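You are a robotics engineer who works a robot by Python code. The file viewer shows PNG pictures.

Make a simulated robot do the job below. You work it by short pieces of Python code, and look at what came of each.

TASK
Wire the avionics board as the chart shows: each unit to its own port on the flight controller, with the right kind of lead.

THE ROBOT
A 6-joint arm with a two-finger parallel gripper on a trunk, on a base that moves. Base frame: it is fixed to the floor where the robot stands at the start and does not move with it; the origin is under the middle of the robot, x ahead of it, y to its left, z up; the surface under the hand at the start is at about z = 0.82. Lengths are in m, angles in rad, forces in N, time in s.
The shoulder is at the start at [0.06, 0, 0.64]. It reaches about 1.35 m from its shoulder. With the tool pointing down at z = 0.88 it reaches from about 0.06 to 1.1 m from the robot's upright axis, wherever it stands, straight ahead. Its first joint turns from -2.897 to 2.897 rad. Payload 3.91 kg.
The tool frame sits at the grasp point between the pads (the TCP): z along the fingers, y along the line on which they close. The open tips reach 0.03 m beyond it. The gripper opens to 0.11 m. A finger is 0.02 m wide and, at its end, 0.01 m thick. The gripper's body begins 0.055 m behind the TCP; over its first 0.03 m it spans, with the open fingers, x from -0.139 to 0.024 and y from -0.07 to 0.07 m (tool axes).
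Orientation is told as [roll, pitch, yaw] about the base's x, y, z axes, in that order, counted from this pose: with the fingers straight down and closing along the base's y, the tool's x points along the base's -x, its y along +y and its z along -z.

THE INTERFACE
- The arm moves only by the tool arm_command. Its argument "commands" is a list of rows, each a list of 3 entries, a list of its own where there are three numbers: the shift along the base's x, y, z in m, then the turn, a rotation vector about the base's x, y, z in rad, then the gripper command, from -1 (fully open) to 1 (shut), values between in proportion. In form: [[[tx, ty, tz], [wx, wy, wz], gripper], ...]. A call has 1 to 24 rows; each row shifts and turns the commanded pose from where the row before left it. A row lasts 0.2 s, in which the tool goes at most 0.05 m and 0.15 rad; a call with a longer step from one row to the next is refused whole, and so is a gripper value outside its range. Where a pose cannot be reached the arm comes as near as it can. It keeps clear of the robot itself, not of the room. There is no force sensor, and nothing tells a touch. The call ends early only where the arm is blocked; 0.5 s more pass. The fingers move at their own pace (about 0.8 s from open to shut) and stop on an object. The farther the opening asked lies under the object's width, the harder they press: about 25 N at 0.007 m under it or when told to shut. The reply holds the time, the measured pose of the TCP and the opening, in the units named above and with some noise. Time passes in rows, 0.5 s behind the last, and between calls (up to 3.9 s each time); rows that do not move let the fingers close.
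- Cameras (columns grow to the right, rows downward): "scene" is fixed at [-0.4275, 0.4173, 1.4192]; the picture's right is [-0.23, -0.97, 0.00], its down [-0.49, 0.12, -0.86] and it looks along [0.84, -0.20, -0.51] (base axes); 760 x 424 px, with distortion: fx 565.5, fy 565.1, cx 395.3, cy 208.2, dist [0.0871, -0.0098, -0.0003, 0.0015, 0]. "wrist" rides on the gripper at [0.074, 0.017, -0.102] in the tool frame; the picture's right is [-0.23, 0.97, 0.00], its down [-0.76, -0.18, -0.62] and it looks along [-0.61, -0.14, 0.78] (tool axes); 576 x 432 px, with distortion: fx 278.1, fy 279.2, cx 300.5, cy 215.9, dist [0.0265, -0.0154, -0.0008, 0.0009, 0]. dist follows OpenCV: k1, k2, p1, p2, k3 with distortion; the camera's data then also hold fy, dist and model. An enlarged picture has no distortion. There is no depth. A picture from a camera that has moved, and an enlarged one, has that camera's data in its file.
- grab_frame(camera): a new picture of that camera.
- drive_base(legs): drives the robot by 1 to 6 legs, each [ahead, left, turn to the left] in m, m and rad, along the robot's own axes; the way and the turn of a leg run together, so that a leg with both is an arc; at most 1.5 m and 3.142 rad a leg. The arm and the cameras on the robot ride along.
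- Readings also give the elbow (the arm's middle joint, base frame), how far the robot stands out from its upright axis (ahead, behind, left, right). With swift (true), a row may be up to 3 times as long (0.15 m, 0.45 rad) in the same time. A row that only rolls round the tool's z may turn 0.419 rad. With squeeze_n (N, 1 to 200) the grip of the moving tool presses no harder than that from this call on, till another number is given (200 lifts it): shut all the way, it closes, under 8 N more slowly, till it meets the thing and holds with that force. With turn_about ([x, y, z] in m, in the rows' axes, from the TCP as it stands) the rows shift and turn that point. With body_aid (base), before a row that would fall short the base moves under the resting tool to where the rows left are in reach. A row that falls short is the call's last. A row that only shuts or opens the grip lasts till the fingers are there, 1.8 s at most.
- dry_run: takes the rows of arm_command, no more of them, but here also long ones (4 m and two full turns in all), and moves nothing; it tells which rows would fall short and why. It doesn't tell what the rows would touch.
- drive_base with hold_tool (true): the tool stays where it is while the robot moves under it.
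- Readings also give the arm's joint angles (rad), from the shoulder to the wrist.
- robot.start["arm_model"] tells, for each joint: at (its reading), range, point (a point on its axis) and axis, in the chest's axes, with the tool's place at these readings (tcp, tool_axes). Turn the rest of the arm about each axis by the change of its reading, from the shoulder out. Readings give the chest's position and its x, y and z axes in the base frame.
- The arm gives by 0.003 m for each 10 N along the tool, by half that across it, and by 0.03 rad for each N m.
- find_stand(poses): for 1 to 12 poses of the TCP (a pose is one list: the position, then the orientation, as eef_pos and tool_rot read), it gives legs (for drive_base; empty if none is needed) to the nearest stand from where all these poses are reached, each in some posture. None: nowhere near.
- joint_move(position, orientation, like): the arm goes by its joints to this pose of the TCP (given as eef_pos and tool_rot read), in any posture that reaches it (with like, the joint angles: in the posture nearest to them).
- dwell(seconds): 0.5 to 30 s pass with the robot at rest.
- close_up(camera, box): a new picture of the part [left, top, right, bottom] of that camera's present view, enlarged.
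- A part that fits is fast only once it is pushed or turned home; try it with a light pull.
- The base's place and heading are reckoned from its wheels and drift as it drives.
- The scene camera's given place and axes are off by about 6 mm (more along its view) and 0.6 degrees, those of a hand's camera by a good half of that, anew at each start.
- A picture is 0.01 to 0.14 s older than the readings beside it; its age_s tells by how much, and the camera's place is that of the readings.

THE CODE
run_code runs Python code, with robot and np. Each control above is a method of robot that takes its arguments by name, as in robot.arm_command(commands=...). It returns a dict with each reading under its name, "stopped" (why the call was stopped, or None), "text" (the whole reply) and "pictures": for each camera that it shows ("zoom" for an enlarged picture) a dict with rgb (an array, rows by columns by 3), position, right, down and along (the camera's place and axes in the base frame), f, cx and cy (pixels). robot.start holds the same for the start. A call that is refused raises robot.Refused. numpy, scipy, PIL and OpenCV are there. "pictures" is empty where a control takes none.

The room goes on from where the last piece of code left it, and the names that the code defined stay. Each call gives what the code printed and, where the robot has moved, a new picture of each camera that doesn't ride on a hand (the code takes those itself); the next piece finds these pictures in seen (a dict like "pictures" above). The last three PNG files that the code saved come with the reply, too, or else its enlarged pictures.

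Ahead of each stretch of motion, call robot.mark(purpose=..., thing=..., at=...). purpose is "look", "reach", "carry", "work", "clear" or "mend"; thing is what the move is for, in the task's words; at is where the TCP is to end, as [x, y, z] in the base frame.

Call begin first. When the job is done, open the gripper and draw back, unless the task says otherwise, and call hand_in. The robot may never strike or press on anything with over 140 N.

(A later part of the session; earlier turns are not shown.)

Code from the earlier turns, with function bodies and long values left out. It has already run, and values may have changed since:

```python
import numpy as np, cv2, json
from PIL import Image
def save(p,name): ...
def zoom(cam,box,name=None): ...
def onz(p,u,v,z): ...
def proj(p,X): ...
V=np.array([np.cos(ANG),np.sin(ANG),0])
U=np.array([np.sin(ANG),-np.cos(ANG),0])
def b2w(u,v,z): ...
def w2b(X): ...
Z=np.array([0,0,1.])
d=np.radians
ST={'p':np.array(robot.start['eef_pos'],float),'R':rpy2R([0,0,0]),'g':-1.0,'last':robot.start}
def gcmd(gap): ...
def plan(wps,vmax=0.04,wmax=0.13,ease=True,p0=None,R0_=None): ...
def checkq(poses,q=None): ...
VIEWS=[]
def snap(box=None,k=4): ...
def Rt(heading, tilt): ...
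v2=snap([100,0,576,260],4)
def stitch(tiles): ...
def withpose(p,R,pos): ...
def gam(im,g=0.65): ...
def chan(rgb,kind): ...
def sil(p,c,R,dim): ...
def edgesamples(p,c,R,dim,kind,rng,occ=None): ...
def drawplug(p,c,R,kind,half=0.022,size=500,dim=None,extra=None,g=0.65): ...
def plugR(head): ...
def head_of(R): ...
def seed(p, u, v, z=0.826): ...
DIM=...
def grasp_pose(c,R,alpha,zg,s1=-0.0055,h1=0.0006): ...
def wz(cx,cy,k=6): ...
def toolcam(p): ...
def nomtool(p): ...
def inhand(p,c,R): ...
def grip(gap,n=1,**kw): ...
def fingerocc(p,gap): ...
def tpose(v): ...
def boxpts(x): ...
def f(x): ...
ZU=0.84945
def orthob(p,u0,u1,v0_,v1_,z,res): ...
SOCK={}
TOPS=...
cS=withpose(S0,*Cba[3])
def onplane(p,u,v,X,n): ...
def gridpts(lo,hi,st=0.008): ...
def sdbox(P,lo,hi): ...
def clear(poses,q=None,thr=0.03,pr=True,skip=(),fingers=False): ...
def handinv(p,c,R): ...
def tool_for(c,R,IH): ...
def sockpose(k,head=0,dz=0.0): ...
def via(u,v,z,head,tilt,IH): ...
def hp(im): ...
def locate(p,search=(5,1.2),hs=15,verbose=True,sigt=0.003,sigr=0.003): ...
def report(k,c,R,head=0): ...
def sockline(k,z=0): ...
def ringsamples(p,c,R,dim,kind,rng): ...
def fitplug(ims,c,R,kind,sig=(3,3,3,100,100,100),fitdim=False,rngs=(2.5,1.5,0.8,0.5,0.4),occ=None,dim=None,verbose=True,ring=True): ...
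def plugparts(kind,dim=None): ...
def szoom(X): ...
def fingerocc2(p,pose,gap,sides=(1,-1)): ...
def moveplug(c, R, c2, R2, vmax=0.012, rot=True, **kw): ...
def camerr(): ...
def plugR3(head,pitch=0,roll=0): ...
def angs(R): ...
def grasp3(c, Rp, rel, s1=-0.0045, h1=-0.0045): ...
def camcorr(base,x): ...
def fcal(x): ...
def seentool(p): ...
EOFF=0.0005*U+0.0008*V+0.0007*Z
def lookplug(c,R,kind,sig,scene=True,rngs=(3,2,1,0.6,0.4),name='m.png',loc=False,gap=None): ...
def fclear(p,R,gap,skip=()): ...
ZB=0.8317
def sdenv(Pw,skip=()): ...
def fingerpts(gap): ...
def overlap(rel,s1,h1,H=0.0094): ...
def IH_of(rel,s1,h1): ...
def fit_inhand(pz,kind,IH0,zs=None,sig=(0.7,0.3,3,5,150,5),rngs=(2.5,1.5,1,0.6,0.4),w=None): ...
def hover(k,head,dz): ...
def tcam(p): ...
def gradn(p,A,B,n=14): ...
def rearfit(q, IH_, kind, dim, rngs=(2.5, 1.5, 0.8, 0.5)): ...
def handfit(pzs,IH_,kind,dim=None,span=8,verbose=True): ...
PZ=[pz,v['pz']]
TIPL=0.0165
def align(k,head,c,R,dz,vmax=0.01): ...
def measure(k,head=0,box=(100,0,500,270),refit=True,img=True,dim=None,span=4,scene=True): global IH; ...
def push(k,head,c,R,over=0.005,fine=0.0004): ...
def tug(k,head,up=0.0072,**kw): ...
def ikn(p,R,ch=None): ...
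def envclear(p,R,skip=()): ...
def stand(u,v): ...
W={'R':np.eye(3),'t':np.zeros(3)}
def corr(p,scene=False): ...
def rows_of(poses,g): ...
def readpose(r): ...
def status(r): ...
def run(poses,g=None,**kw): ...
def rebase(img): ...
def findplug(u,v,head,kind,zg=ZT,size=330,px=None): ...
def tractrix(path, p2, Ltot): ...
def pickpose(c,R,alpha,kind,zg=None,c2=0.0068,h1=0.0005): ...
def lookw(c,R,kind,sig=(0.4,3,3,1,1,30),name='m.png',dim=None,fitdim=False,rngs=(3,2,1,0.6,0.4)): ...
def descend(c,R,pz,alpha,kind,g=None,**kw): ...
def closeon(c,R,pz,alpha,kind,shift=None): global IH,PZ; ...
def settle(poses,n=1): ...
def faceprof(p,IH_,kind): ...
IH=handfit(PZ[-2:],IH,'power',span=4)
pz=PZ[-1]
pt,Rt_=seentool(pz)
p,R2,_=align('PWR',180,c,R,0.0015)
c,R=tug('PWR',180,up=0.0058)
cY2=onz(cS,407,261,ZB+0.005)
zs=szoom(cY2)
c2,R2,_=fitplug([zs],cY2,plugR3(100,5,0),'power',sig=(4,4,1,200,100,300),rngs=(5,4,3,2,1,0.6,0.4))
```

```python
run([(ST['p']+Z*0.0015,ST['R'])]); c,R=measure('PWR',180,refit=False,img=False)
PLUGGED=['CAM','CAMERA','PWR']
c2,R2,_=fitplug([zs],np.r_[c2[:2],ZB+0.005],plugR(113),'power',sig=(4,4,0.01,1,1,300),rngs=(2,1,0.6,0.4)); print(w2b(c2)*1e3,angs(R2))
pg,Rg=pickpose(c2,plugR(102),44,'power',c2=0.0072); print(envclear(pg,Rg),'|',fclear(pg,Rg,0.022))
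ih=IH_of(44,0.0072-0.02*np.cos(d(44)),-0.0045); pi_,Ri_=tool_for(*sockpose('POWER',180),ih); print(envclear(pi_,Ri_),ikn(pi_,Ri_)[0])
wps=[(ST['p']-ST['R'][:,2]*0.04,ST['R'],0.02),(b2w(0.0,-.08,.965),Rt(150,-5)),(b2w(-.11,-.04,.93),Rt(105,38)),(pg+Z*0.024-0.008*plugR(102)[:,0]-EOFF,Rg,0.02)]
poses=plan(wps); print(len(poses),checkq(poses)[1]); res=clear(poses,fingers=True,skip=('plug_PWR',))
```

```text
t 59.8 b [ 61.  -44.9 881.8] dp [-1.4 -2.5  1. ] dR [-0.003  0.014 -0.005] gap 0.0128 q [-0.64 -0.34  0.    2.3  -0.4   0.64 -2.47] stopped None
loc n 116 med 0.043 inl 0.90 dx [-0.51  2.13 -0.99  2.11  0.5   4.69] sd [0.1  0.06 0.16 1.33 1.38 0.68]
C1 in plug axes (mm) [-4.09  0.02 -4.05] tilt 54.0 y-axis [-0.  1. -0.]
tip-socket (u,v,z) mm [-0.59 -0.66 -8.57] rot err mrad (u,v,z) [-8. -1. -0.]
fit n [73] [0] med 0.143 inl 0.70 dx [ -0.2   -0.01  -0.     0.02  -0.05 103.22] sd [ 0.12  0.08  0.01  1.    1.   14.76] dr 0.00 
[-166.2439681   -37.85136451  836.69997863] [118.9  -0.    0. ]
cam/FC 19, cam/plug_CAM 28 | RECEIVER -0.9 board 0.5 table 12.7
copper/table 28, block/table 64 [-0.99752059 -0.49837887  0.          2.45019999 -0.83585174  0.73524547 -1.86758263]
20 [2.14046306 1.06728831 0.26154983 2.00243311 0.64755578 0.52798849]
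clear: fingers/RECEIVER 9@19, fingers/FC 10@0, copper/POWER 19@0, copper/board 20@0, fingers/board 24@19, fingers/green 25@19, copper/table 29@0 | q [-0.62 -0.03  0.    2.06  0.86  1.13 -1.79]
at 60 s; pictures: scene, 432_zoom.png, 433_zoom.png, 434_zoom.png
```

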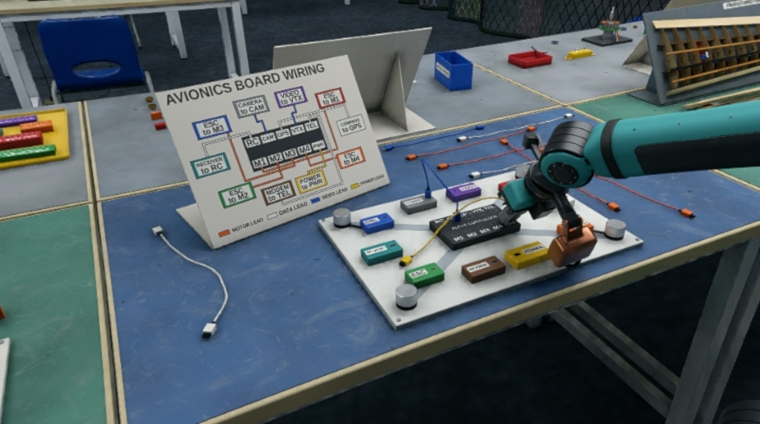

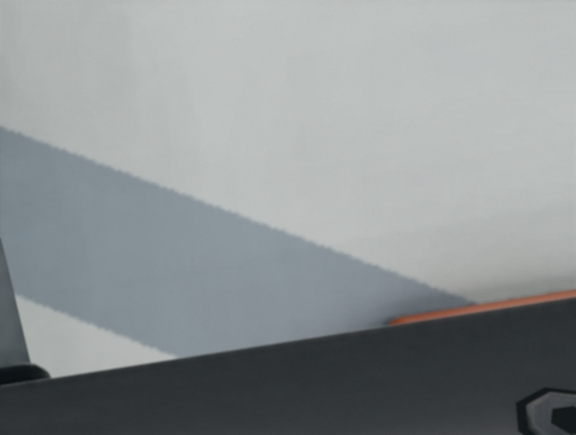

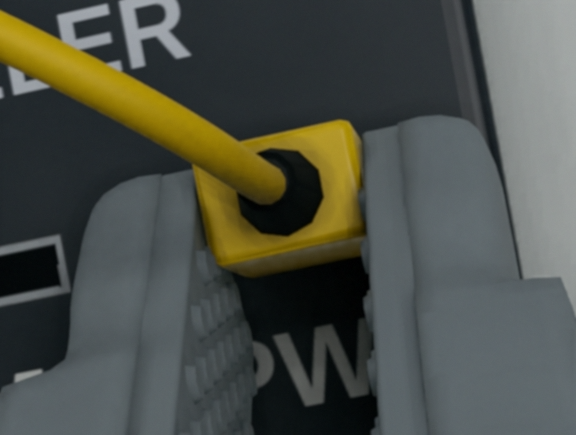

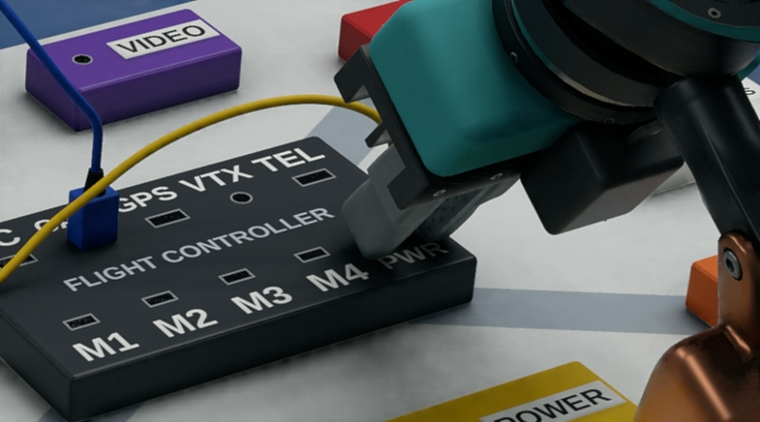

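```python
def release(gap=0.021,down=0.0015):
    return run([(ST['p']-Z*down,ST['R']),(ST['p']-Z*down,ST['R'])],[ST['g'],gcmd(gap)])
robot.mark(purpose='clear',thing='power lead plug in the PWR port',at=[float(x) for x in wps[0][0]])
release()
robot.mark(purpose='reach',thing='other plug of the power lead',at=[float(x) for x in pg])
poses=plan(wps); r=run(poses)
def seat(k,head=0,size=300):
    kind=SOCK[k][2]; c,R=sockpose(k,head); zs=szoom(c)
    c2,R2,_=fitplug([zs],c,R,kind,sig=(2,1,0.2,1,1,1),rngs=(1.5,1,0.6,0.4),verbose=False,ring=False); print(k,'face height %.2f'%((c2[2]-ZU-0.009)*1e3),np.round(w2b(c2)[:2]*1e3-np.array(SOCK[k][:2])*1e3,2))
    return drawplug(zs,c,R,kind,half=0.022,size=size)
Image.fromarray(np.hstack([seat('PWR'),seat('CAM'),seat('CAMERA',-30)])).save('a.png')
v=snap([100,0,500,270],4); v['img']=stitch(v['tiles']); L=locate(corr(v['img'])); pz=withpose(wz(*proj(withpose(v['base'],*L),c2)[0]),*L); zs=szoom(c2)
c3,R3,_=fitplug([pz,zs],c2,plugR3(113,2,8),'power',sig=(3,3,2,200,100,300),rngs=(3,2,1,0.6,0.4)); print(w2b(c3)*1e3,angs(R3)); inhand(pz,c3,R3)
Image.fromarray(np.hstack([drawplug(pz,c3,R3,'power',half=0.035),drawplug(zs,c3,R3,'power',half=0.035)])).save('b.png')
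```

```text
t 60.6 b [ 61.6 -46.4 881.2] dp [-2.7 -3.4  1.9] dR [ 0.002  0.006 -0.007] gap 0.021 q [-0.64 -0.35  0.    2.31 -0.41  0.64 -2.47] stopped None
t 65.0 b [-138.2  -34.2  887.5] dp [-1.4 -0.7  3.4] dR [-0.003  0.002 -0.003] gap 0.021 q [-0.62 -0.04  0.    2.06  0.86  1.13 -1.78] stopped None
PWR face height -0.20 [-0.33  0.02]
CAM face height -0.07 [-0.27  0.01]
CAMERA face height 1.52 [0.02 0.  ]
loc n 20 med 0.090 inl 0.80 dx [2.45 0.51 0.16 2.92 1.37 0.63] sd [0.25 0.22 0.13 1.31 1.18 2.45]
fit n [79, 74] [23, 0] med 0.086 inl 0.87 dx [ -0.26  -0.46  -0.61 -83.54 -39.86  38.05] sd [ 0.09  0.05  0.05 15.63  6.89  7.52] dr -0.01 
[-166.12513805  -37.39567204  836.04476629] [114.9  -0.5   3.2]
C1 in plug axes (mm) [-14.4    5.08  22.08] tilt 43.2 y-axis [ 0.225  0.973 -0.053]
at 65 s; pictures: scene, a.png, b.png
```

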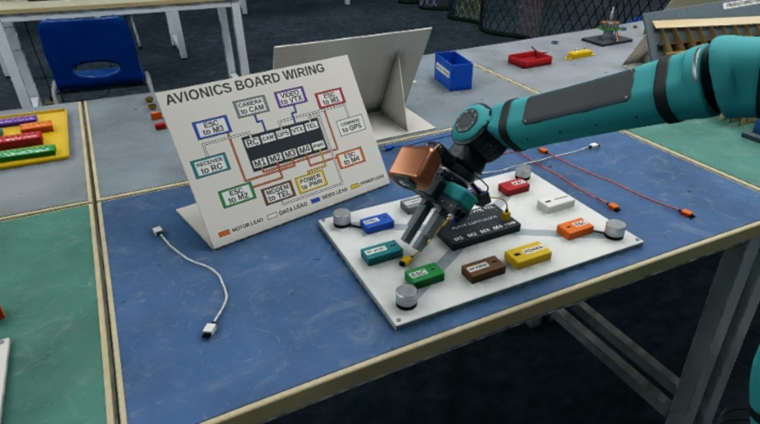

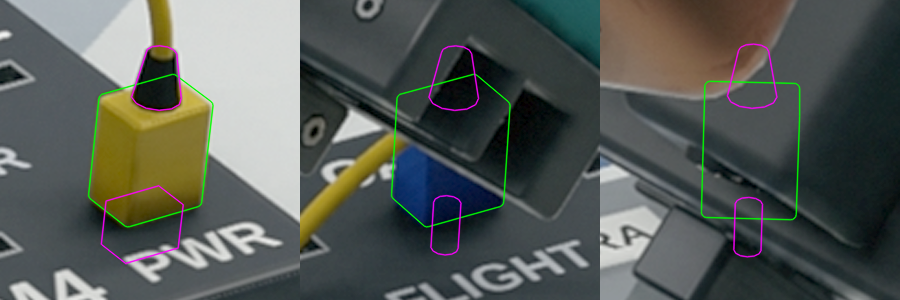

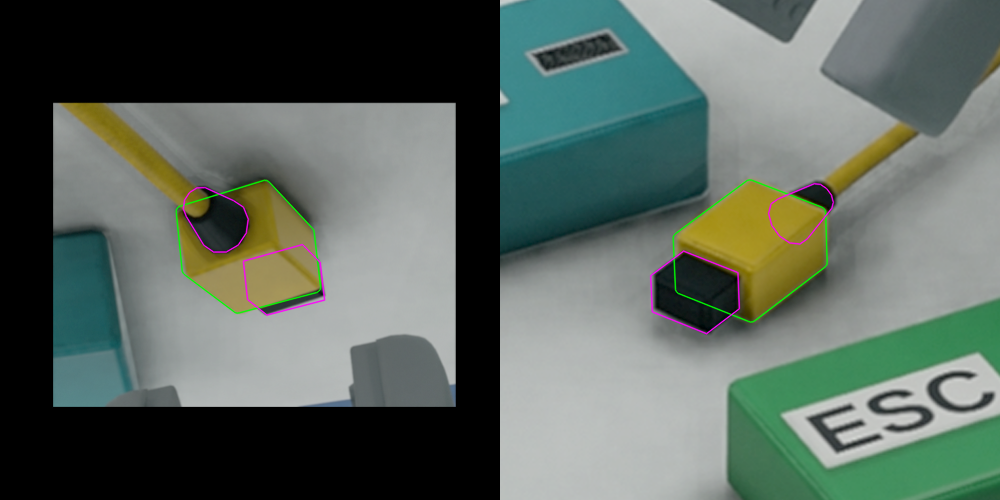

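```python
ZB=0.8313
def plugclear(p,R,gap,c,Rp):
    P=(p+fingerpts(gap)@R.T-c)@Rp; n=len(P)//2
    s=np.minimum(sdbox(P,[-.009,-.007,-.005],[.009,.007,.005]),sdbox(P,[-.017,-.003,-.003],[.017,.003,.003])); return np.round([s[:n].min()*1e3,s[n:].min()*1e3],1)
for hd in (102,106,110):
    for gap in (0.021,0.023):
        for off in (0.001,0.002):
            pg,Rg=pickpose(c3,plugR(hd),44,'power',c2=0.0066); pg=pg+off*Rg[:,1]
            print(hd,gap,off,fclear(pg,Rg,gap,('board','table')).split()[:2],plugclear(pg,Rg,gap,c3,R3),envclear(pg,Rg))
```

```text
102 0.021 0.001 ['RECEIVER', '0.0'] [3.9 0.6] cam/FC 18, cam/plug_CAM 29
102 0.021 0.002 ['RECEIVER', '0.8'] [ 4.8 -0.3] cam/FC 18, cam/plug_CAM 30
102 0.023 0.001 ['RECEIVER', '-1.0'] [4.8 1.5] cam/FC 18, cam/plug_CAM 29
102 0.023 0.002 ['RECEIVER', '0.0'] [5.7 0.6] cam/FC 18, cam/plug_CAM 30
106 0.021 0.001 ['RECEIVER', '-0.5'] [4.2 1. ] cam/FC 18, cam/plug_CAM 18
106 0.021 0.002 ['RECEIVER', '0.4'] [ 5.2 -0. ] cam/FC 18, cam/plug_CAM 19
106 0.023 0.001 ['RECEIVER', '-1.4'] [5.2 1.9] cam/FC 18, cam/plug_CAM 18
106 0.023 0.002 ['RECEIVER', '-0.5'] [6.2 1. ] cam/FC 18, cam/plug_CAM 19
110 0.021 0.001 ['RECEIVER', '-1.1'] [4.5 1.6] cam/plug_CAM 8, cam/FC 18
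110 0.021 0.002 ['RECEIVER', '-0.1'] [5.5 0.6] cam/plug_CAM 9, cam/FC 18
110 0.023 0.001 ['RECEIVER', '-1.7'] [5.5 2.6] cam/plug_CAM 8, cam/FC 18
110 0.023 0.002 ['RECEIVER', '-1.1'] [6.5 1.6] cam/plug_CAM 9, cam/FC 18
at 65 s; pictures: none, as the robot has not moved
```

```python
im=orthob(v2['cimg'],-0.19,-0.15,-0.025,0.025,ZU-0.0007,0.0001); col=im[:,150:220].astype(float).mean(1); g=np.abs(np.gradient(col,axis=0)).sum(1)
print([(round(25-i*0.1,1),round(g[i],1)) for i in range(1,len(g)-1) if g[i]>g[i-1] and g[i]>=g[i+1] and g[i]>3 and abs(i-250)>120])
row=im[330:380].astype(float).mean(0); g=np.abs(np.gradient(row,axis=0)).sum(1); print([(round(-190+i*0.1,1),round(g[i],1)) for i in range(1,len(g)-1) if g[i]>g[i-1] and g[i]>=g[i+1] and g[i]>3])
TOPS['RECEIVER']=(-232,-162.5,-16.3,16.3)
pg,Rg=pickpose(c3,plugR(105),44,'power',c2=0.0066); pg=pg+0.0016*Rg[:,1]
pt,Rt_=seentool(pz); off=ST['p']-pt; dR=Rg@Rt_.T
r=run(plan([(pg+off+Z*0.0125,dR@ST['R'])],vmax=0.01),gcmd(0.0215))
def look2(c,R,kind,box=(100,0,500,270),sig=(2,2,2,100,100,200),scene=True,half=0.03):
    v=snap(list(box),4); v['img']=stitch(v['tiles']); v['tiles']=[]; L=locate(corr(v['img'])); v['L']=L; pz=withpose(wz(*proj(withpose(v['base'],*L),c)[0],5),*L); zs=szoom(c); pose=seentool(pz); gap=ST['last']['finger_gap']
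    occ=[fingerocc2(pz,pose,gap,(1,)),fingerocc2(zs,pose,gap,(1 if (zs['position']-pose[0])@pose[1][:,1]>0 else -1,))]
    c3,R3,_=fitplug([pz,zs] if scene else [pz],c,R,kind,sig=sig,rngs=(2,1,0.6,0.4),occ=occ); print('plug',np.round(w2b(c3)*1e3,1),angs(R3)); inhand(pz,c3,R3)
    Image.fromarray(np.hstack([drawplug(pz,c3,R3,kind,half=half,size=450),drawplug(zs,c3,R3,kind,half=half,size=450)])).save('m.png'); return c3,R3,pz
c4,R4,pz=look2(c3,R3,'power')
pt,Rt_=seentool(pz); pd=pt-Z*(pt-pg)[2]; print(fclear(pd,Rt_,ST['last']['finger_gap'],('table',)),plugclear(pd,Rt_,ST['last']['finger_gap'],c4,R4))
```

```text
[(17.3, np.float64(31.8)), (16.3, np.float64(10.0)), (-16.7, np.float64(14.6)), (-18.0, np.float64(14.8)), (-19.0, np.float64(16.5))]
[(-163.3, np.float64(6.6)), (-162.4, np.float64(22.9))]
t 65.7 b [-143.4  -35.4  877.9] dp [-0.6 -2.4  8. ] dR [ 0.003  0.002 -0.007] gap 0.0209 q [-0.63 -0.02  0.    2.06  0.86  1.14 -1.83] stopped None
loc n 21 med 0.141 inl 0.76 dx [ 0.86  0.81 -0.71  2.34  3.07  0.04] sd [0.23 0.21 0.1  1.05 0.97 2.45]
fit n [76, 74] [23, 0] med 0.087 inl 0.89 dx [-0.01 -0.03  0.01 -3.07  0.02 -7.16] sd [ 0.09  0.05  0.05 14.75  6.73  6.88] dr -0.01 
plug [-166.1  -37.4  836.1] [114.5  -0.5   3.1]
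C1 in plug axes (mm) [-8.92  4.75 12.44] tilt 43.7 y-axis [ 0.168  0.984 -0.057]
board 0.3 RECEIVER 1.6 green 18.2 [ 5.9 -0.5]
at 66 s; pictures: scene, m.png
```

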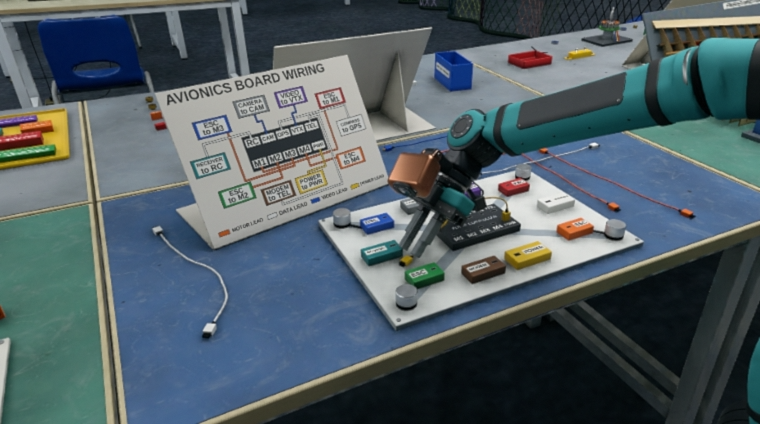

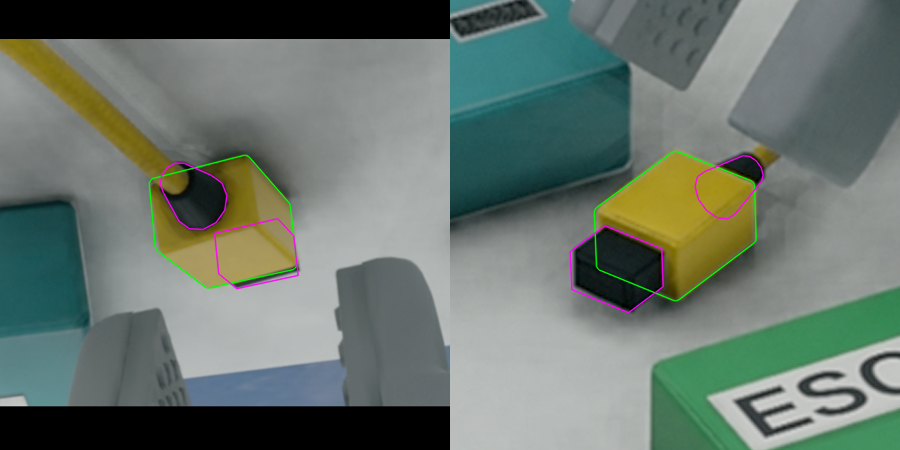

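```python
zz=zoom('scene',[400,150,530,250],'a.png'); Image.fromarray(gam(zz['rgb'])).save('a.png'); save(VIEWS[-1]['base'],'b.png')
print(ST['last']['text']); clear([seentool(pz)],thr=0.05,fingers=False); print(fclear(*seentool(pz),0.021)); print((seentool(pz)[0]-ST['p'])*1e3, off*1e3)
```

```text
clock: 65.7
eef_pos: [0.3635, 0.1897, 0.8779]
tool_rot: [-0.006, -0.771, 2.073]
finger_gap: 0.0209
joint angles: [-0.632, -0.019, 0.0, 2.061, 0.86, 1.143, -1.831]
elbow: [0.0198, -0.2405, 1.233]
joints allow a turn about the tool's z of: [4.712, -1.047]
robot x, y, heading: [-0.0718, -0.2603, 0.006]
stands out: [0.564, 0.305, 0.513, 0.305]
chest position: [-0.0079, -0.2593, 0.6393]
chest axes: [[1.0, 0.0046, -0.0022], [-0.0046, 1.0, -0.0005], [0.0022, 0.0005, 1.0]]
clear: cam/plug_CAM 26@0, cam/FC 34@0, body/FC 50@0 | q [-0.63 -0.02  0.    2.06  0.86  1.15 -1.84]
RECEIVER 1.6 board 17.3 green 20.9
[ 1.03640377 -2.55992906  7.2282338 ] [-0.99899547  0.3695539  -2.71937824]
at 66 s; pictures: a.png, b.png
```

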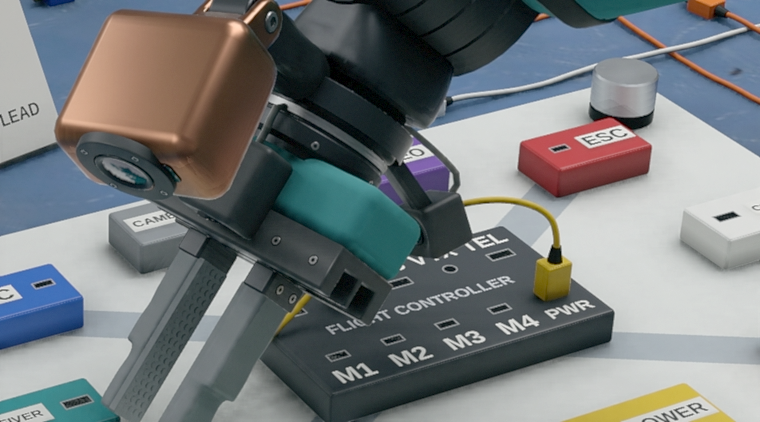

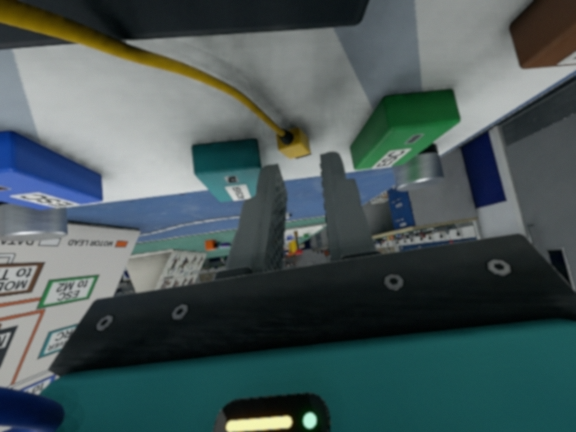

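```python
r=robot.dwell(seconds=0.5); status(r); ST['last']=r
c4,R4,pz=look2(c3,R3,'power'); print((seentool(pz)[0]-ST['p'])*1e3)
```

```text
t 66.2 b [-143.4  -35.3  877.8] dp [-0.5 -2.4  7.9] dR [ 0.006  0.001 -0.004] gap 0.0206 q [-0.63 -0.02  0.    2.06  0.86  1.14 -1.83] stopped None
loc n 23 med 0.166 inl 0.70 dx [ 0.83  0.71 -0.64  2.52  1.51  0.45] sd [0.22 0.21 0.1  0.98 0.95 2.42]
fit n [77, 74] [23, 0] med 0.091 inl 0.89 dx [ 0.    0.01  0.03  4.49  0.37 -6.67] sd [ 0.09  0.05  0.05 14.78  6.73  6.94] dr -0.00 
plug [-166.1  -37.4  836.1] [114.6  -0.4   3.5]
C1 in plug axes (mm) [-8.95  4.83 12.36] tilt 43.8 y-axis [ 0.167  0.984 -0.068]
[ 0.96864514 -2.64441762  7.20348145]
at 66 s; pictures: scene, m.png
```

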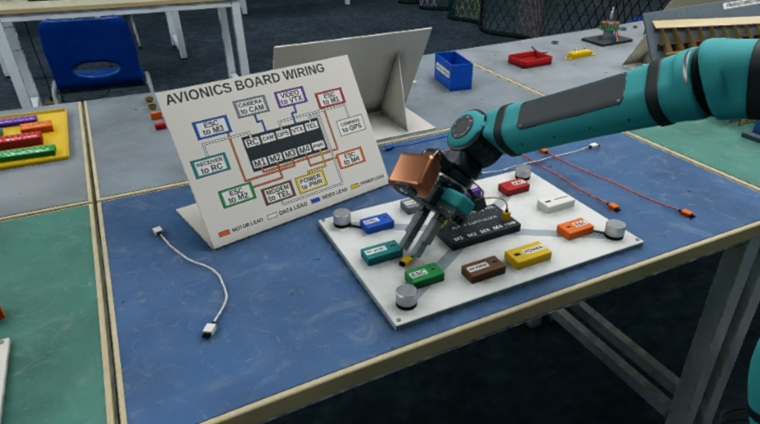

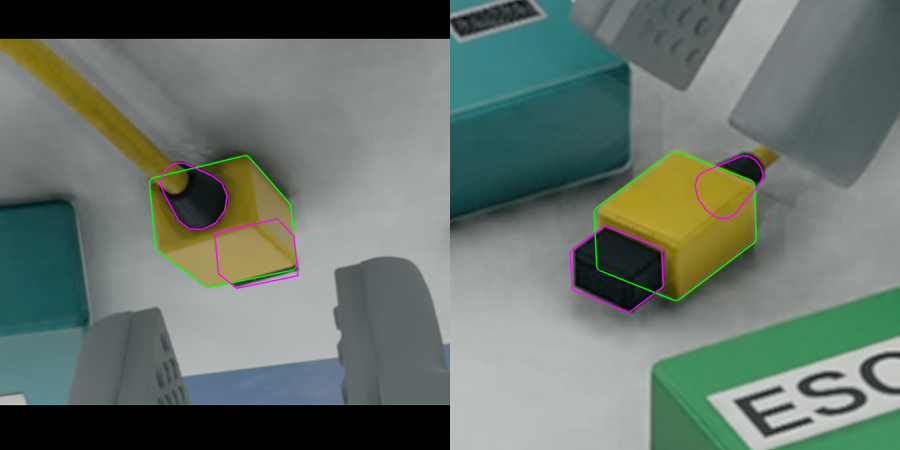

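```python
TOPS['RECEIVER']=(-232,-162,-17.2,17.3)
def fingerpts(gap):
    a=gridpts([-.01,gap/2,0.004],[.01,gap/2+0.011,.03],0.002); b=gridpts([-.01,gap/2,-0.05],[.01,gap/2+0.016,.005],0.004); P=np.vstack([a,b]); return np.vstack([P,P*[1,-1,1]])
def c1pose(u,v,z,head,alpha):
    R=Rt(head,alpha); return b2w(u,v,z)-R@[0.01,0,0.03],R
offc=np.array([-0.001,0.0004,-0.0027])
A0=c1pose(-.142,-.030,ZB+0.020,97,44); A=c1pose(-.142,-.029,ZB+0.0015,95,44); B=c1pose(-.142,-.050,ZB+0.0015,93,44); C=c1pose(-.143,-.0415,ZB+0.0015,92,44)
for P_ in (A0,A,B,C): print(fclear(*P_,0.0215,('board','table')),plugclear(*P_,0.0215,c4,R4),envclear(*P_))
robot.mark(purpose='mend',thing='nudge the power lead plug away from the receiver',at=[float(x) for x in C[0]])
poses=plan([(A0[0]+offc,A0[1]),(A[0]+offc,A[1])],vmax=0.01); ST2=poses[-1]
poses+=plan([(B[0]+offc,B[1])],vmax=0.008,p0=ST2[0],R0_=ST2[1]); poses+=plan([(C[0]+offc,C[1])],vmax=0.008,p0=poses[-1][0],R0_=poses[-1][1])
r=run(poses); print((seentool(corr(snap()['base']))[0]-C[0])*1e3)
zs=szoom(c4); Image.fromarray(np.hstack([drawplug(corr(wz(300,160,4)),c4,R4,'power',half=0.03),drawplug(zs,c4,R4,'power',half=0.035)])).save('m.png')
```

```text
RECEIVER 13.4 green 27.4 FC 49.2 [16.9 17.3] cam/FC 38, cam/plug_PWR 38
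RECEIVER 3.8 green 25.8 FC 36.9 [3.7 8.7] cam/FC 19, cam/plug_PWR 31
green 6.5 RECEIVER 12.7 FC 38.5 [20.2  0.7] cam/FC 20, body/FC 33
RECEIVER 4.9 green 13.2 FC 39.0 [12.2  0.8] cam/FC 19, body/FC 33
t 68.9 b [-128.   -44.7  861.4] dp [-2.2 -2.6  2.8] dR [-0.001  0.01  -0.002] gap 0.0209 q [-0.62 -0.08  0.    2.15  0.9   0.98 -1.7 ] stopped None
[-2.7221467  -1.1468414  -0.28252606]
at 69 s; pictures: scene, m.png
```

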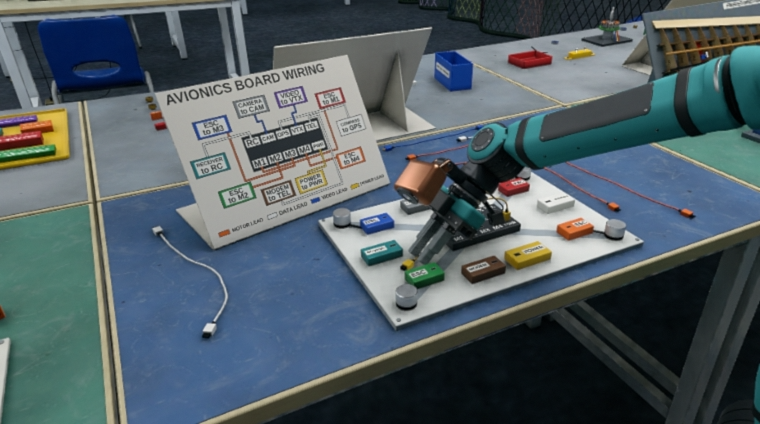

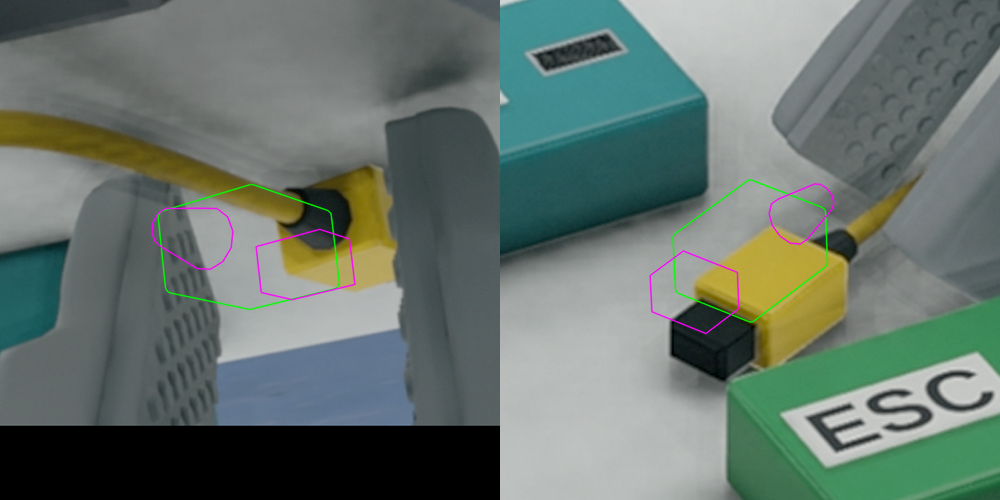

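```python
c5,R5,pz=look2(b2w(-.166,-.0495,0.836),plugR(113),'power',sig=(3,3,1,50,50,200))
pg,Rg=pickpose(c5,plugR(104),44,'power',c2=0.0068); print(fclear(pg,Rg,0.025,('board','table')),plugclear(pg,Rg,0.025,c5,R5),envclear(pg,Rg))
pt,Rt_=seentool(pz); off=ST['p']-pt; print(off*1e3)
mid=pg-0.016*plugR(104)[:,0]+Z*0.001; print(fclear(mid,Rg,0.025,('board','table')),plugclear(mid,Rg,0.025,c5,R5))
```

```text
loc n 20 med 0.152 inl 0.90 dx [ 1.97  0.07  0.67  0.46 -2.91  0.52] sd [0.08 0.29 0.13 1.89 2.02 1.63]
fit n [39, 74] [0, 0] med 0.121 inl 0.81 dx [  2.82  -1.61   0.48  55.02 -17.03  54.29] sd [ 0.1   0.1   0.08 14.84 12.55 17.06] dr 0.00 
plug [-169.2  -49.1  836.5] [116.1  -1.1   3.1]
C1 in plug axes (mm) [-27.26   5.98  -3.14] tilt 41.0 y-axis [ 0.409  0.911 -0.05 ]
green 5.4 RECEIVER 5.7 FC 50.3 [4.8 3.5] cam/FC 19, cam/plug_CAM 34
[-0.24754858  1.47561552 -3.08986013]
RECEIVER 5.7 green 9.3 FC 39.5 [8.4 5.9]
at 69 s; pictures: m.png
```

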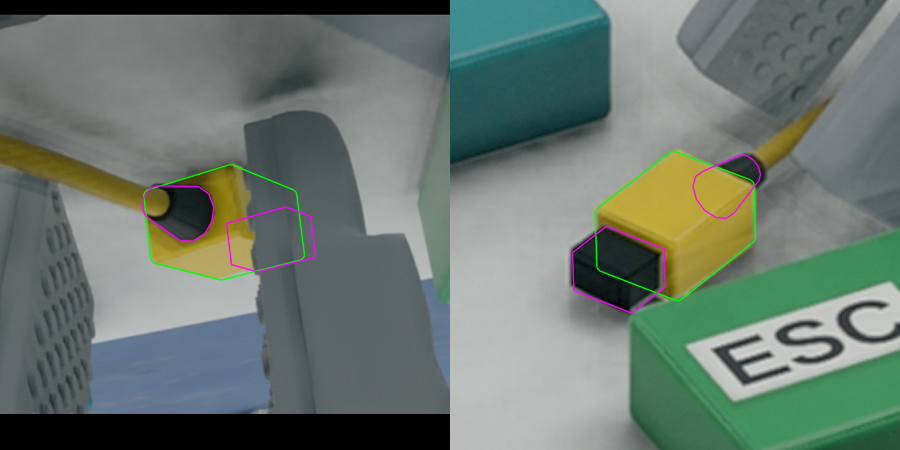

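```python
robot.mark(purpose='reach',thing='other plug of the power lead',at=[float(x) for x in pg])
pg,Rg=pickpose(c5,plugR(107),44,'power',zg=ZB,c2=0.0066); dR=Rg@Rt_.T
mid=pg-0.016*plugR(107)[:,0]+Z*0.0008
r=run(plan([(mid+off,dR@ST['R']),(pg+off,dR@ST['R'])],vmax=0.01),gcmd(0.025))
c6,R6,pz=look2(c5,R5,'power',sig=(1,3,1,50,50,200),scene=False)
```

```text
t 70.2 b [-145.1  -46.   861.3] dp [-2.  -5.8  4.1] dR [-0.004  0.004 -0.   ] gap 0.0249 q [-0.64 -0.01  0.    2.08  0.86  1.14 -1.87] stopped None
loc n 13 med 0.192 inl 0.69 dx [ 2.16  2.76  0.21  1.92  0.31 -0.03] sd [0.12 0.2  0.08 1.07 0.86 1.07]
fit n [75] [25] med 0.041 inl 0.96 dx [  1.35  -1.02  -0.84 -41.61  27.2  -57.9 ] sd [ 0.7   0.21  0.22 13.77  7.85  8.22] dr -0.06 
plug [-170.9  -48.8  835.6] [112.8   0.6   0.8]
C1 in plug axes (mm) [-10.28   1.38  -4.25] tilt 44.5 y-axis [ 0.099  0.995 -0.013]
at 70 s; pictures: scene, m.png
```

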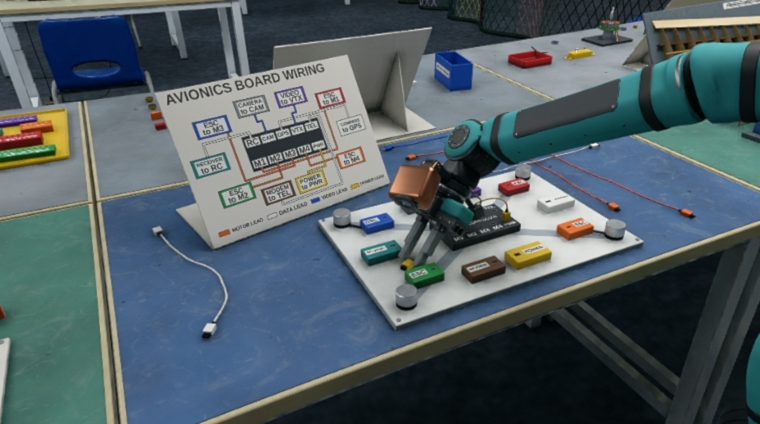

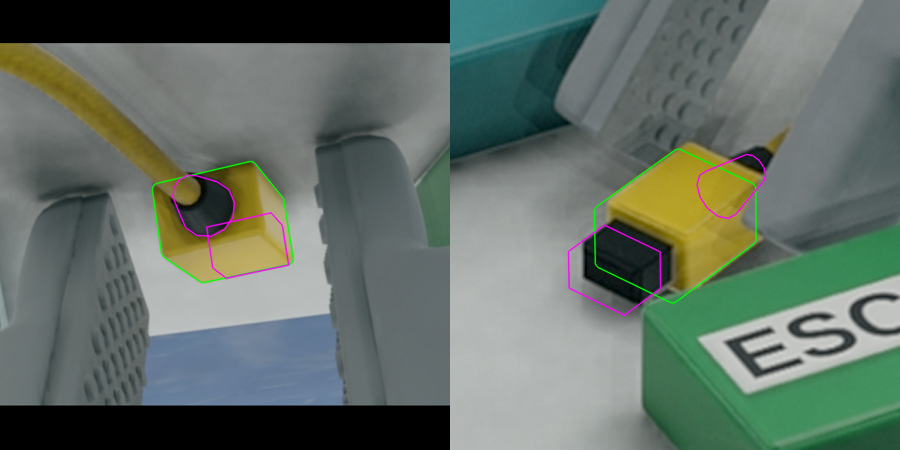

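```python
c6b=c6-0.0015*R6[:,0]
closeon(c6b,R6,pz,44,'power',shift=0.001*R6[:,0]+0.0002*Z)
```

```text
t 71.0 b [-149.5  -44.4  860.6] dp [-0.9 -1.9  3.2] dR [0.002 0.006 0.   ] gap 0.0132 q [-0.65 -0.01  0.    2.08  0.87  1.14 -1.87] stopped None
ring n 27 med 0.05 dr 0.07 rel cands [(np.float64(42.2), 1.44), (np.float64(42.8), 1.01), (np.float64(47.6), 0.05), (np.float64(47.8), 0.05)]
C1 in plug axes (mm) [-8.07  0.06 -4.13] tilt 42.2 y-axis [-0.  1. -0.]
at 71 s; pictures: scene, m.png
```

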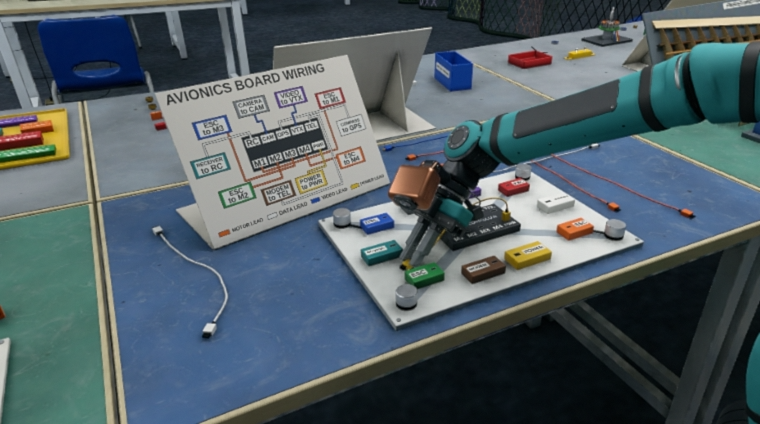

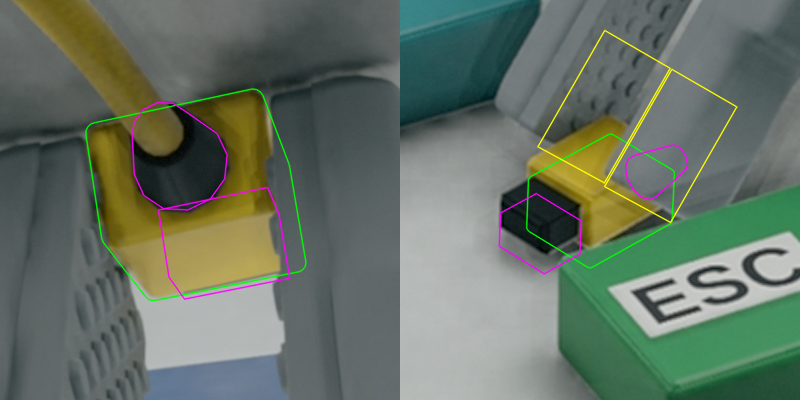

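```python
W['t']=W['t']+[0.0011,0.002,0]; EOFF=np.array([0.0003,-0.0005,0.0025])
wps=[via(-.165,-.052,.878,108,32,IH),via(-.11,-.085,.91,130,-5,IH),via(-.02,-.12,.905,172,-40,IH),(*hover('POWER',180,0.018),0.03),(*hover('POWER',180,0.004),0.012)]
pb=plan(wps,vmax=0.035); print(len(pb),checkq(pb)[1]); clear(pb,fingers=True)
def dry(poses):
    r=robot.dry_run(commands=rows_of(poses[:24],ST['g'])); print(r['text'][:400])
dry(pb+[hover('POWER',180,-0.013)])
```

```text
19 [1.80770267 0.95430426 0.11815691 1.98820202 0.68346163 1.12014429]
clear: fingers/RECEIVER 10@0, fingers/green 11@0, fingers/POWER 11@18, fingers/board 15@0, fingers/MODEM 20@18, fingers/table 27@0 | q [-1.01 -0.51  0.    2.45 -0.87  0.75 -1.84]
every row is in reach
at 71 s; pictures: scene
```

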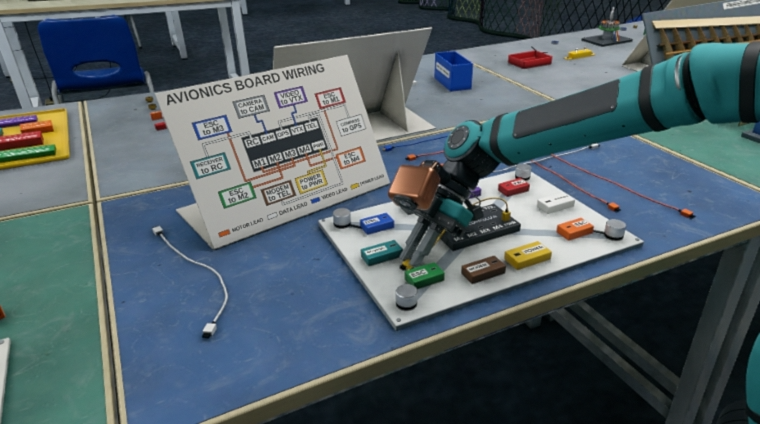

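```python
robot.mark(purpose='carry',thing='power lead plug to the power unit',at=[float(x) for x in hover('POWER',180,-0.0075)[0]])
r=run(settle(pb))
c,R=measure('POWER',180)
def showv(s=0.45): Image.fromarray(cv2.resize(VIEWS[-1]['img']['rgb'],None,fx=s,fy=s,interpolation=cv2.INTER_AREA)).save('a.png')
showv()
```

```text
t 75.1 b [   8.  -150.   890.7] dp [ 0.1 -0.5  2.4] dR [-0.001  0.006 -0.006] gap 0.0131 q [-1.01 -0.51  0.    2.44 -0.86  0.75 -1.85] stopped None
loc n 116 med 0.079 inl 0.90 dx [-0.12 -0.61 -0.48  4.94  0.31  5.85] sd [0.06 0.09 0.1  1.02 0.65 0.46]
ring n 26 med 0.04 dr -0.02 rel cands [(np.float64(41.9), 1.59), (np.float64(45.5), 0.03), (np.float64(44.7), 0.03), (np.float64(45.1), 0.03)]
C1 in plug axes (mm) [-8.07 -0.   -4.06] tilt 41.9 y-axis [-0.  1. -0.]
tip-socket (u,v,z) mm [1.86 2.17 3.27] rot err mrad (u,v,z) [-8.  4.  1.]
at 75 s; pictures: scene, m.png, a.png
```

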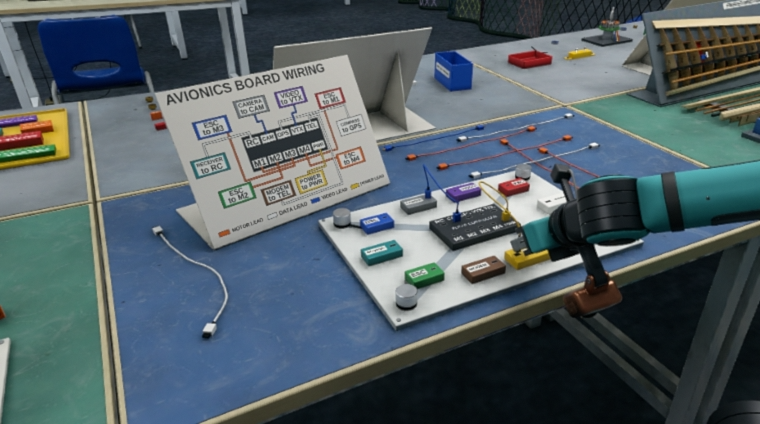

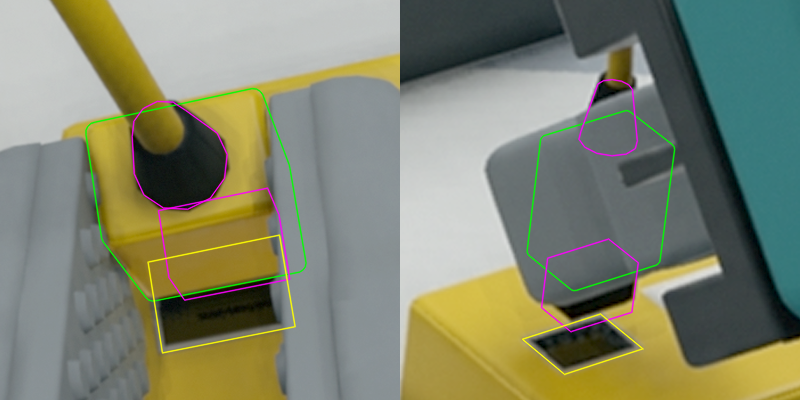

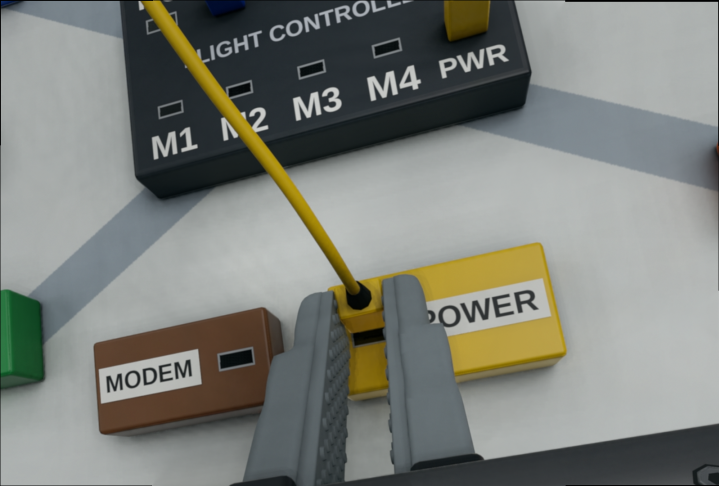

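```python
def deepen(dz):
    global IH
    cam=tcam(PZ[-1])['position']; vd=IH[0]-IH[1][:,0]*0.009-cam; vd/=np.linalg.norm(vd); IH=(IH[0]+vd*dz,IH[1])
    pt,Rt_=seentool(PZ[-1]); return pt+Rt_@IH[0],Rt_@IH[1]
def fine(k,head,c,R,dz=0.0015,**kw):
    p,R2,_=align(k,head,c,R,dz); run([(p,R2),(p,R2)]); return measure(k,head,**kw)
c,R=deepen(-0.001)
c,R=fine('POWER',180,c,R)
```

```text
t 76.3 b [   5.1 -151.9  887.8] dp [0.1 0.2 2.4] dR [ 0.001  0.005 -0.006] gap 0.0131 q [-1.03 -0.5   0.    2.44 -0.88  0.76 -1.82] stopped None
loc n 109 med 0.077 inl 0.93 dx [-0.51 -1.23 -0.87  3.84  0.56  3.85] sd [0.06 0.08 0.1  0.99 0.65 0.46]
ring n 26 med 0.04 dr -0.04 rel cands [(np.float64(41.9), 1.85), (np.float64(38.4), 0.41), (np.float64(39.3), 0.21), (np.float64(39.5), 0.2)]
C1 in plug axes (mm) [-7.14 -0.12 -4.41] tilt 41.9 y-axis [-0.  1.  0.]
tip-socket (u,v,z) mm [-0.86 -1.02  1.62] rot err mrad (u,v,z) [-1.  1.  1.]
at 76 s; pictures: scene, m.png
```

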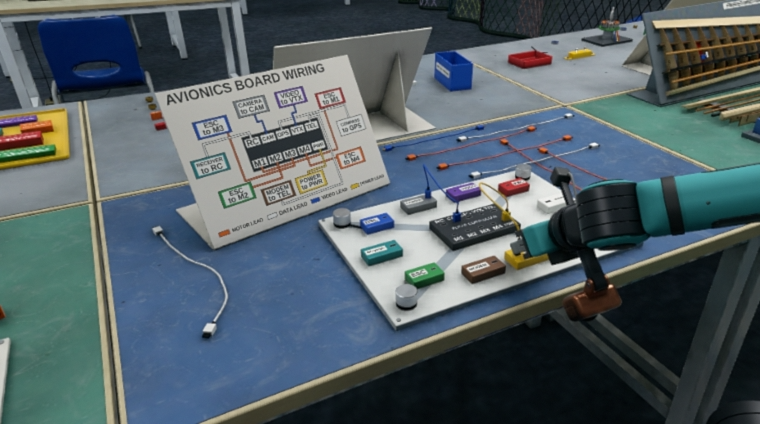

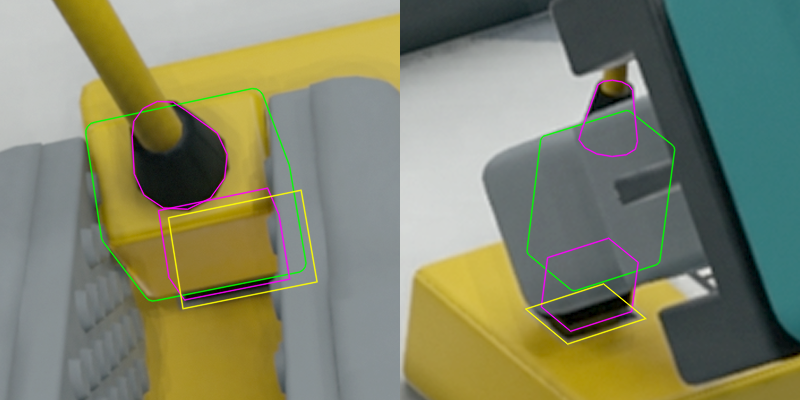

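```python
def start(k,head,c,R,gain=0.85,top=0.0008,depth=0.0028,**kw):
    p,R2,_=align(k,head,c,R,top); e=(c+R[:,0]*TIPL-b2w(*SOCK[k][:2],ZU))*[1,1,0]; p=p+(1-gain)*e
    robot.mark(purpose='work',thing='push the plug home in '+k,at=[float(x) for x in p-Z*(top+0.0076)])
    run([(p,R2),(p-Z*(top+depth)*0.4,R2),(p-Z*(top+depth),R2)]); return measure(k,head,**kw)
def press(k,head,c,R,over=0.005,**kw):
    tip=c+R[:,0]*TIPL; dz=tip[2]-(ZU-0.0076)+over; p=ST['p']
    run([(p-Z*dz*s,ST['R']) for s in (0.3,0.7,1.0)]); return measure(k,head,**kw)
c,R=start('POWER',180,c,R)
```

```text
t 77.1 b [   5.7 -151.6  885.7] dp [-0.4  0.2  4.8] dR [ 0.003  0.006 -0.003] gap 0.0131 q [-1.02 -0.5   0.    2.45 -0.89  0.75 -1.82] stopped None
loc n 110 med 0.077 inl 0.92 dx [-0.38  0.08 -0.4   3.59  0.59  5.1 ] sd [0.06 0.08 0.1  0.97 0.64 0.47]
ring n 26 med 0.04 dr -0.04 rel cands [(np.float64(42.4), 2.0), (np.float64(38.8), 0.91), (np.float64(41.2), 0.85), (np.float64(45.0), 0.1)]
C1 in plug axes (mm) [-7.1  -0.12 -4.39] tilt 42.4 y-axis [-0.  1. -0.]
tip-socket (u,v,z) mm [ 0.34 -0.37 -1.22] rot err mrad (u,v,z) [9. 2. 2.]
at 77 s; pictures: scene, m.png
```

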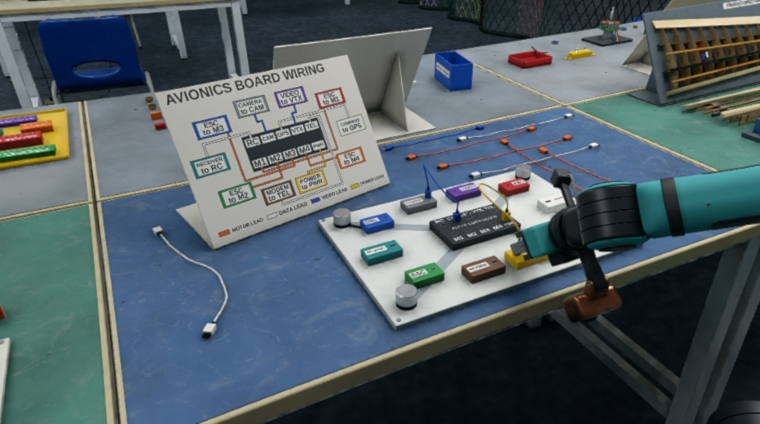

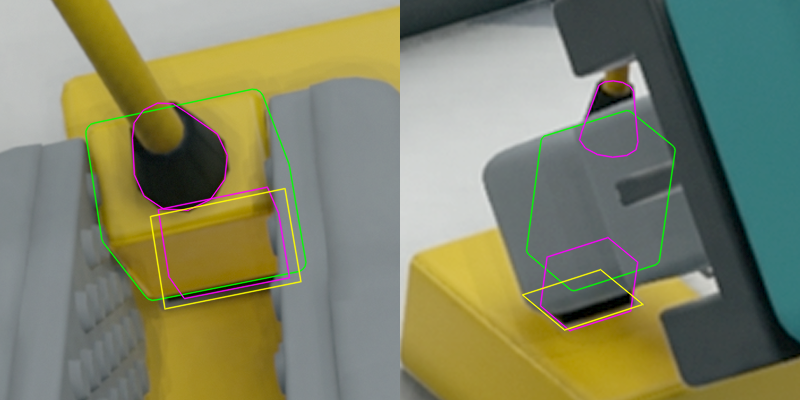

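```python
p=ST['p']-0.0007*U+0.0002*V
run([(p+Z*0.0016,ST['R']),(p,ST['R']),(p-Z*0.0008,ST['R'])]); c,R=measure('POWER',180)
```

```text
t 77.9 b [   5.4 -151.6  885.3] dp [-0.5 -0.2  5.2] dR [ 0.002  0.005 -0.003] gap 0.0131 q [-1.02 -0.5   0.    2.45 -0.89  0.76 -1.81] stopped None
loc n 109 med 0.079 inl 0.93 dx [-0.52 -0.54  0.13  4.85  0.28  6.04] sd [0.06 0.08 0.1  0.97 0.64 0.47]
ring n 26 med 0.04 dr -0.04 rel cands [(np.float64(42.5), 2.35), (np.float64(40.9), 1.09), (np.float64(38.7), 0.7), (np.float64(46.2), 0.21)]
C1 in plug axes (mm) [-7.09 -0.13 -4.38] tilt 42.5 y-axis [-0.  1. -0.]
tip-socket (u,v,z) mm [ 0.08 -0.34 -1.64] rot err mrad (u,v,z) [13. -1. -0.]
at 78 s; pictures: scene, m.png
```

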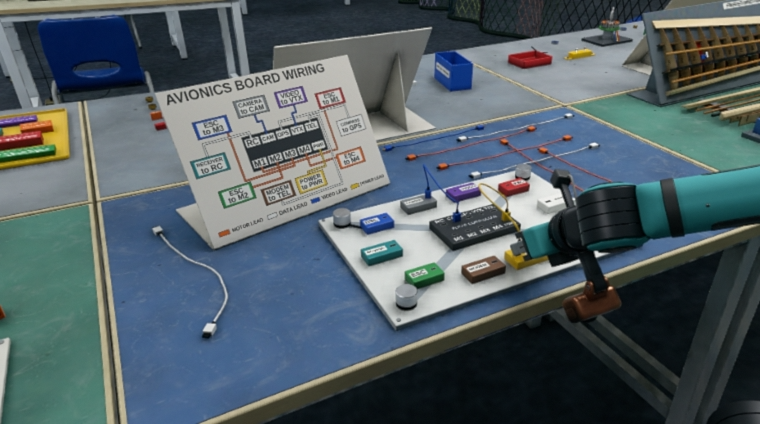

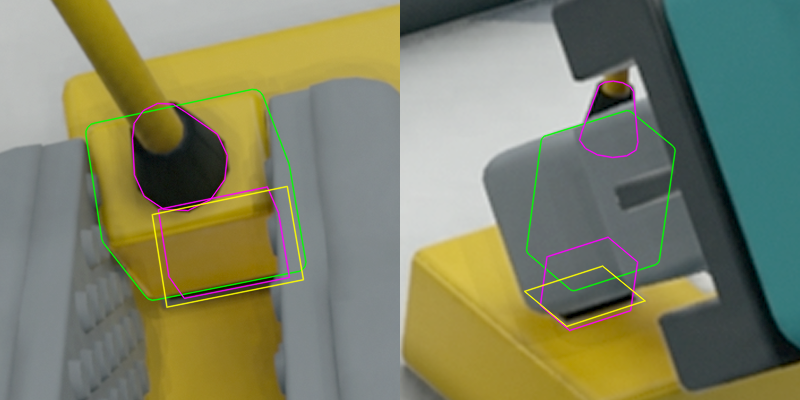

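```python
p=ST['p']+0.0003*U
run([(p-Z*0.002,ST['R']),(p-Z*0.004,ST['R'])]); c,R=measure('POWER',180)
```

```text
t 78.5 b [   6.7 -152.3  884.1] dp [-0.9 -1.3  8. ] dR [ 0.004  0.001 -0.002] gap 0.0131 q [-1.02 -0.5   0.    2.46 -0.9   0.75 -1.8 ] stopped None
loc n 110 med 0.080 inl 0.92 dx [ 1.18  1.2  -0.81  5.69  0.61  4.07] sd [0.06 0.08 0.1  0.94 0.63 0.47]
ring n 26 med 0.04 dr -0.04 rel cands [(np.float64(42.6), 1.89), (np.float64(40.9), 0.72), (np.float64(39.0), 0.58)]
C1 in plug axes (mm) [-7.08 -0.12 -4.38] tilt 42.6 y-axis [-0.  1. -0.]
tip-socket (u,v,z) mm [ 0.06 -0.27 -3.64] rot err mrad (u,v,z) [18.  2.  3.]
at 79 s; pictures: scene, m.png
```

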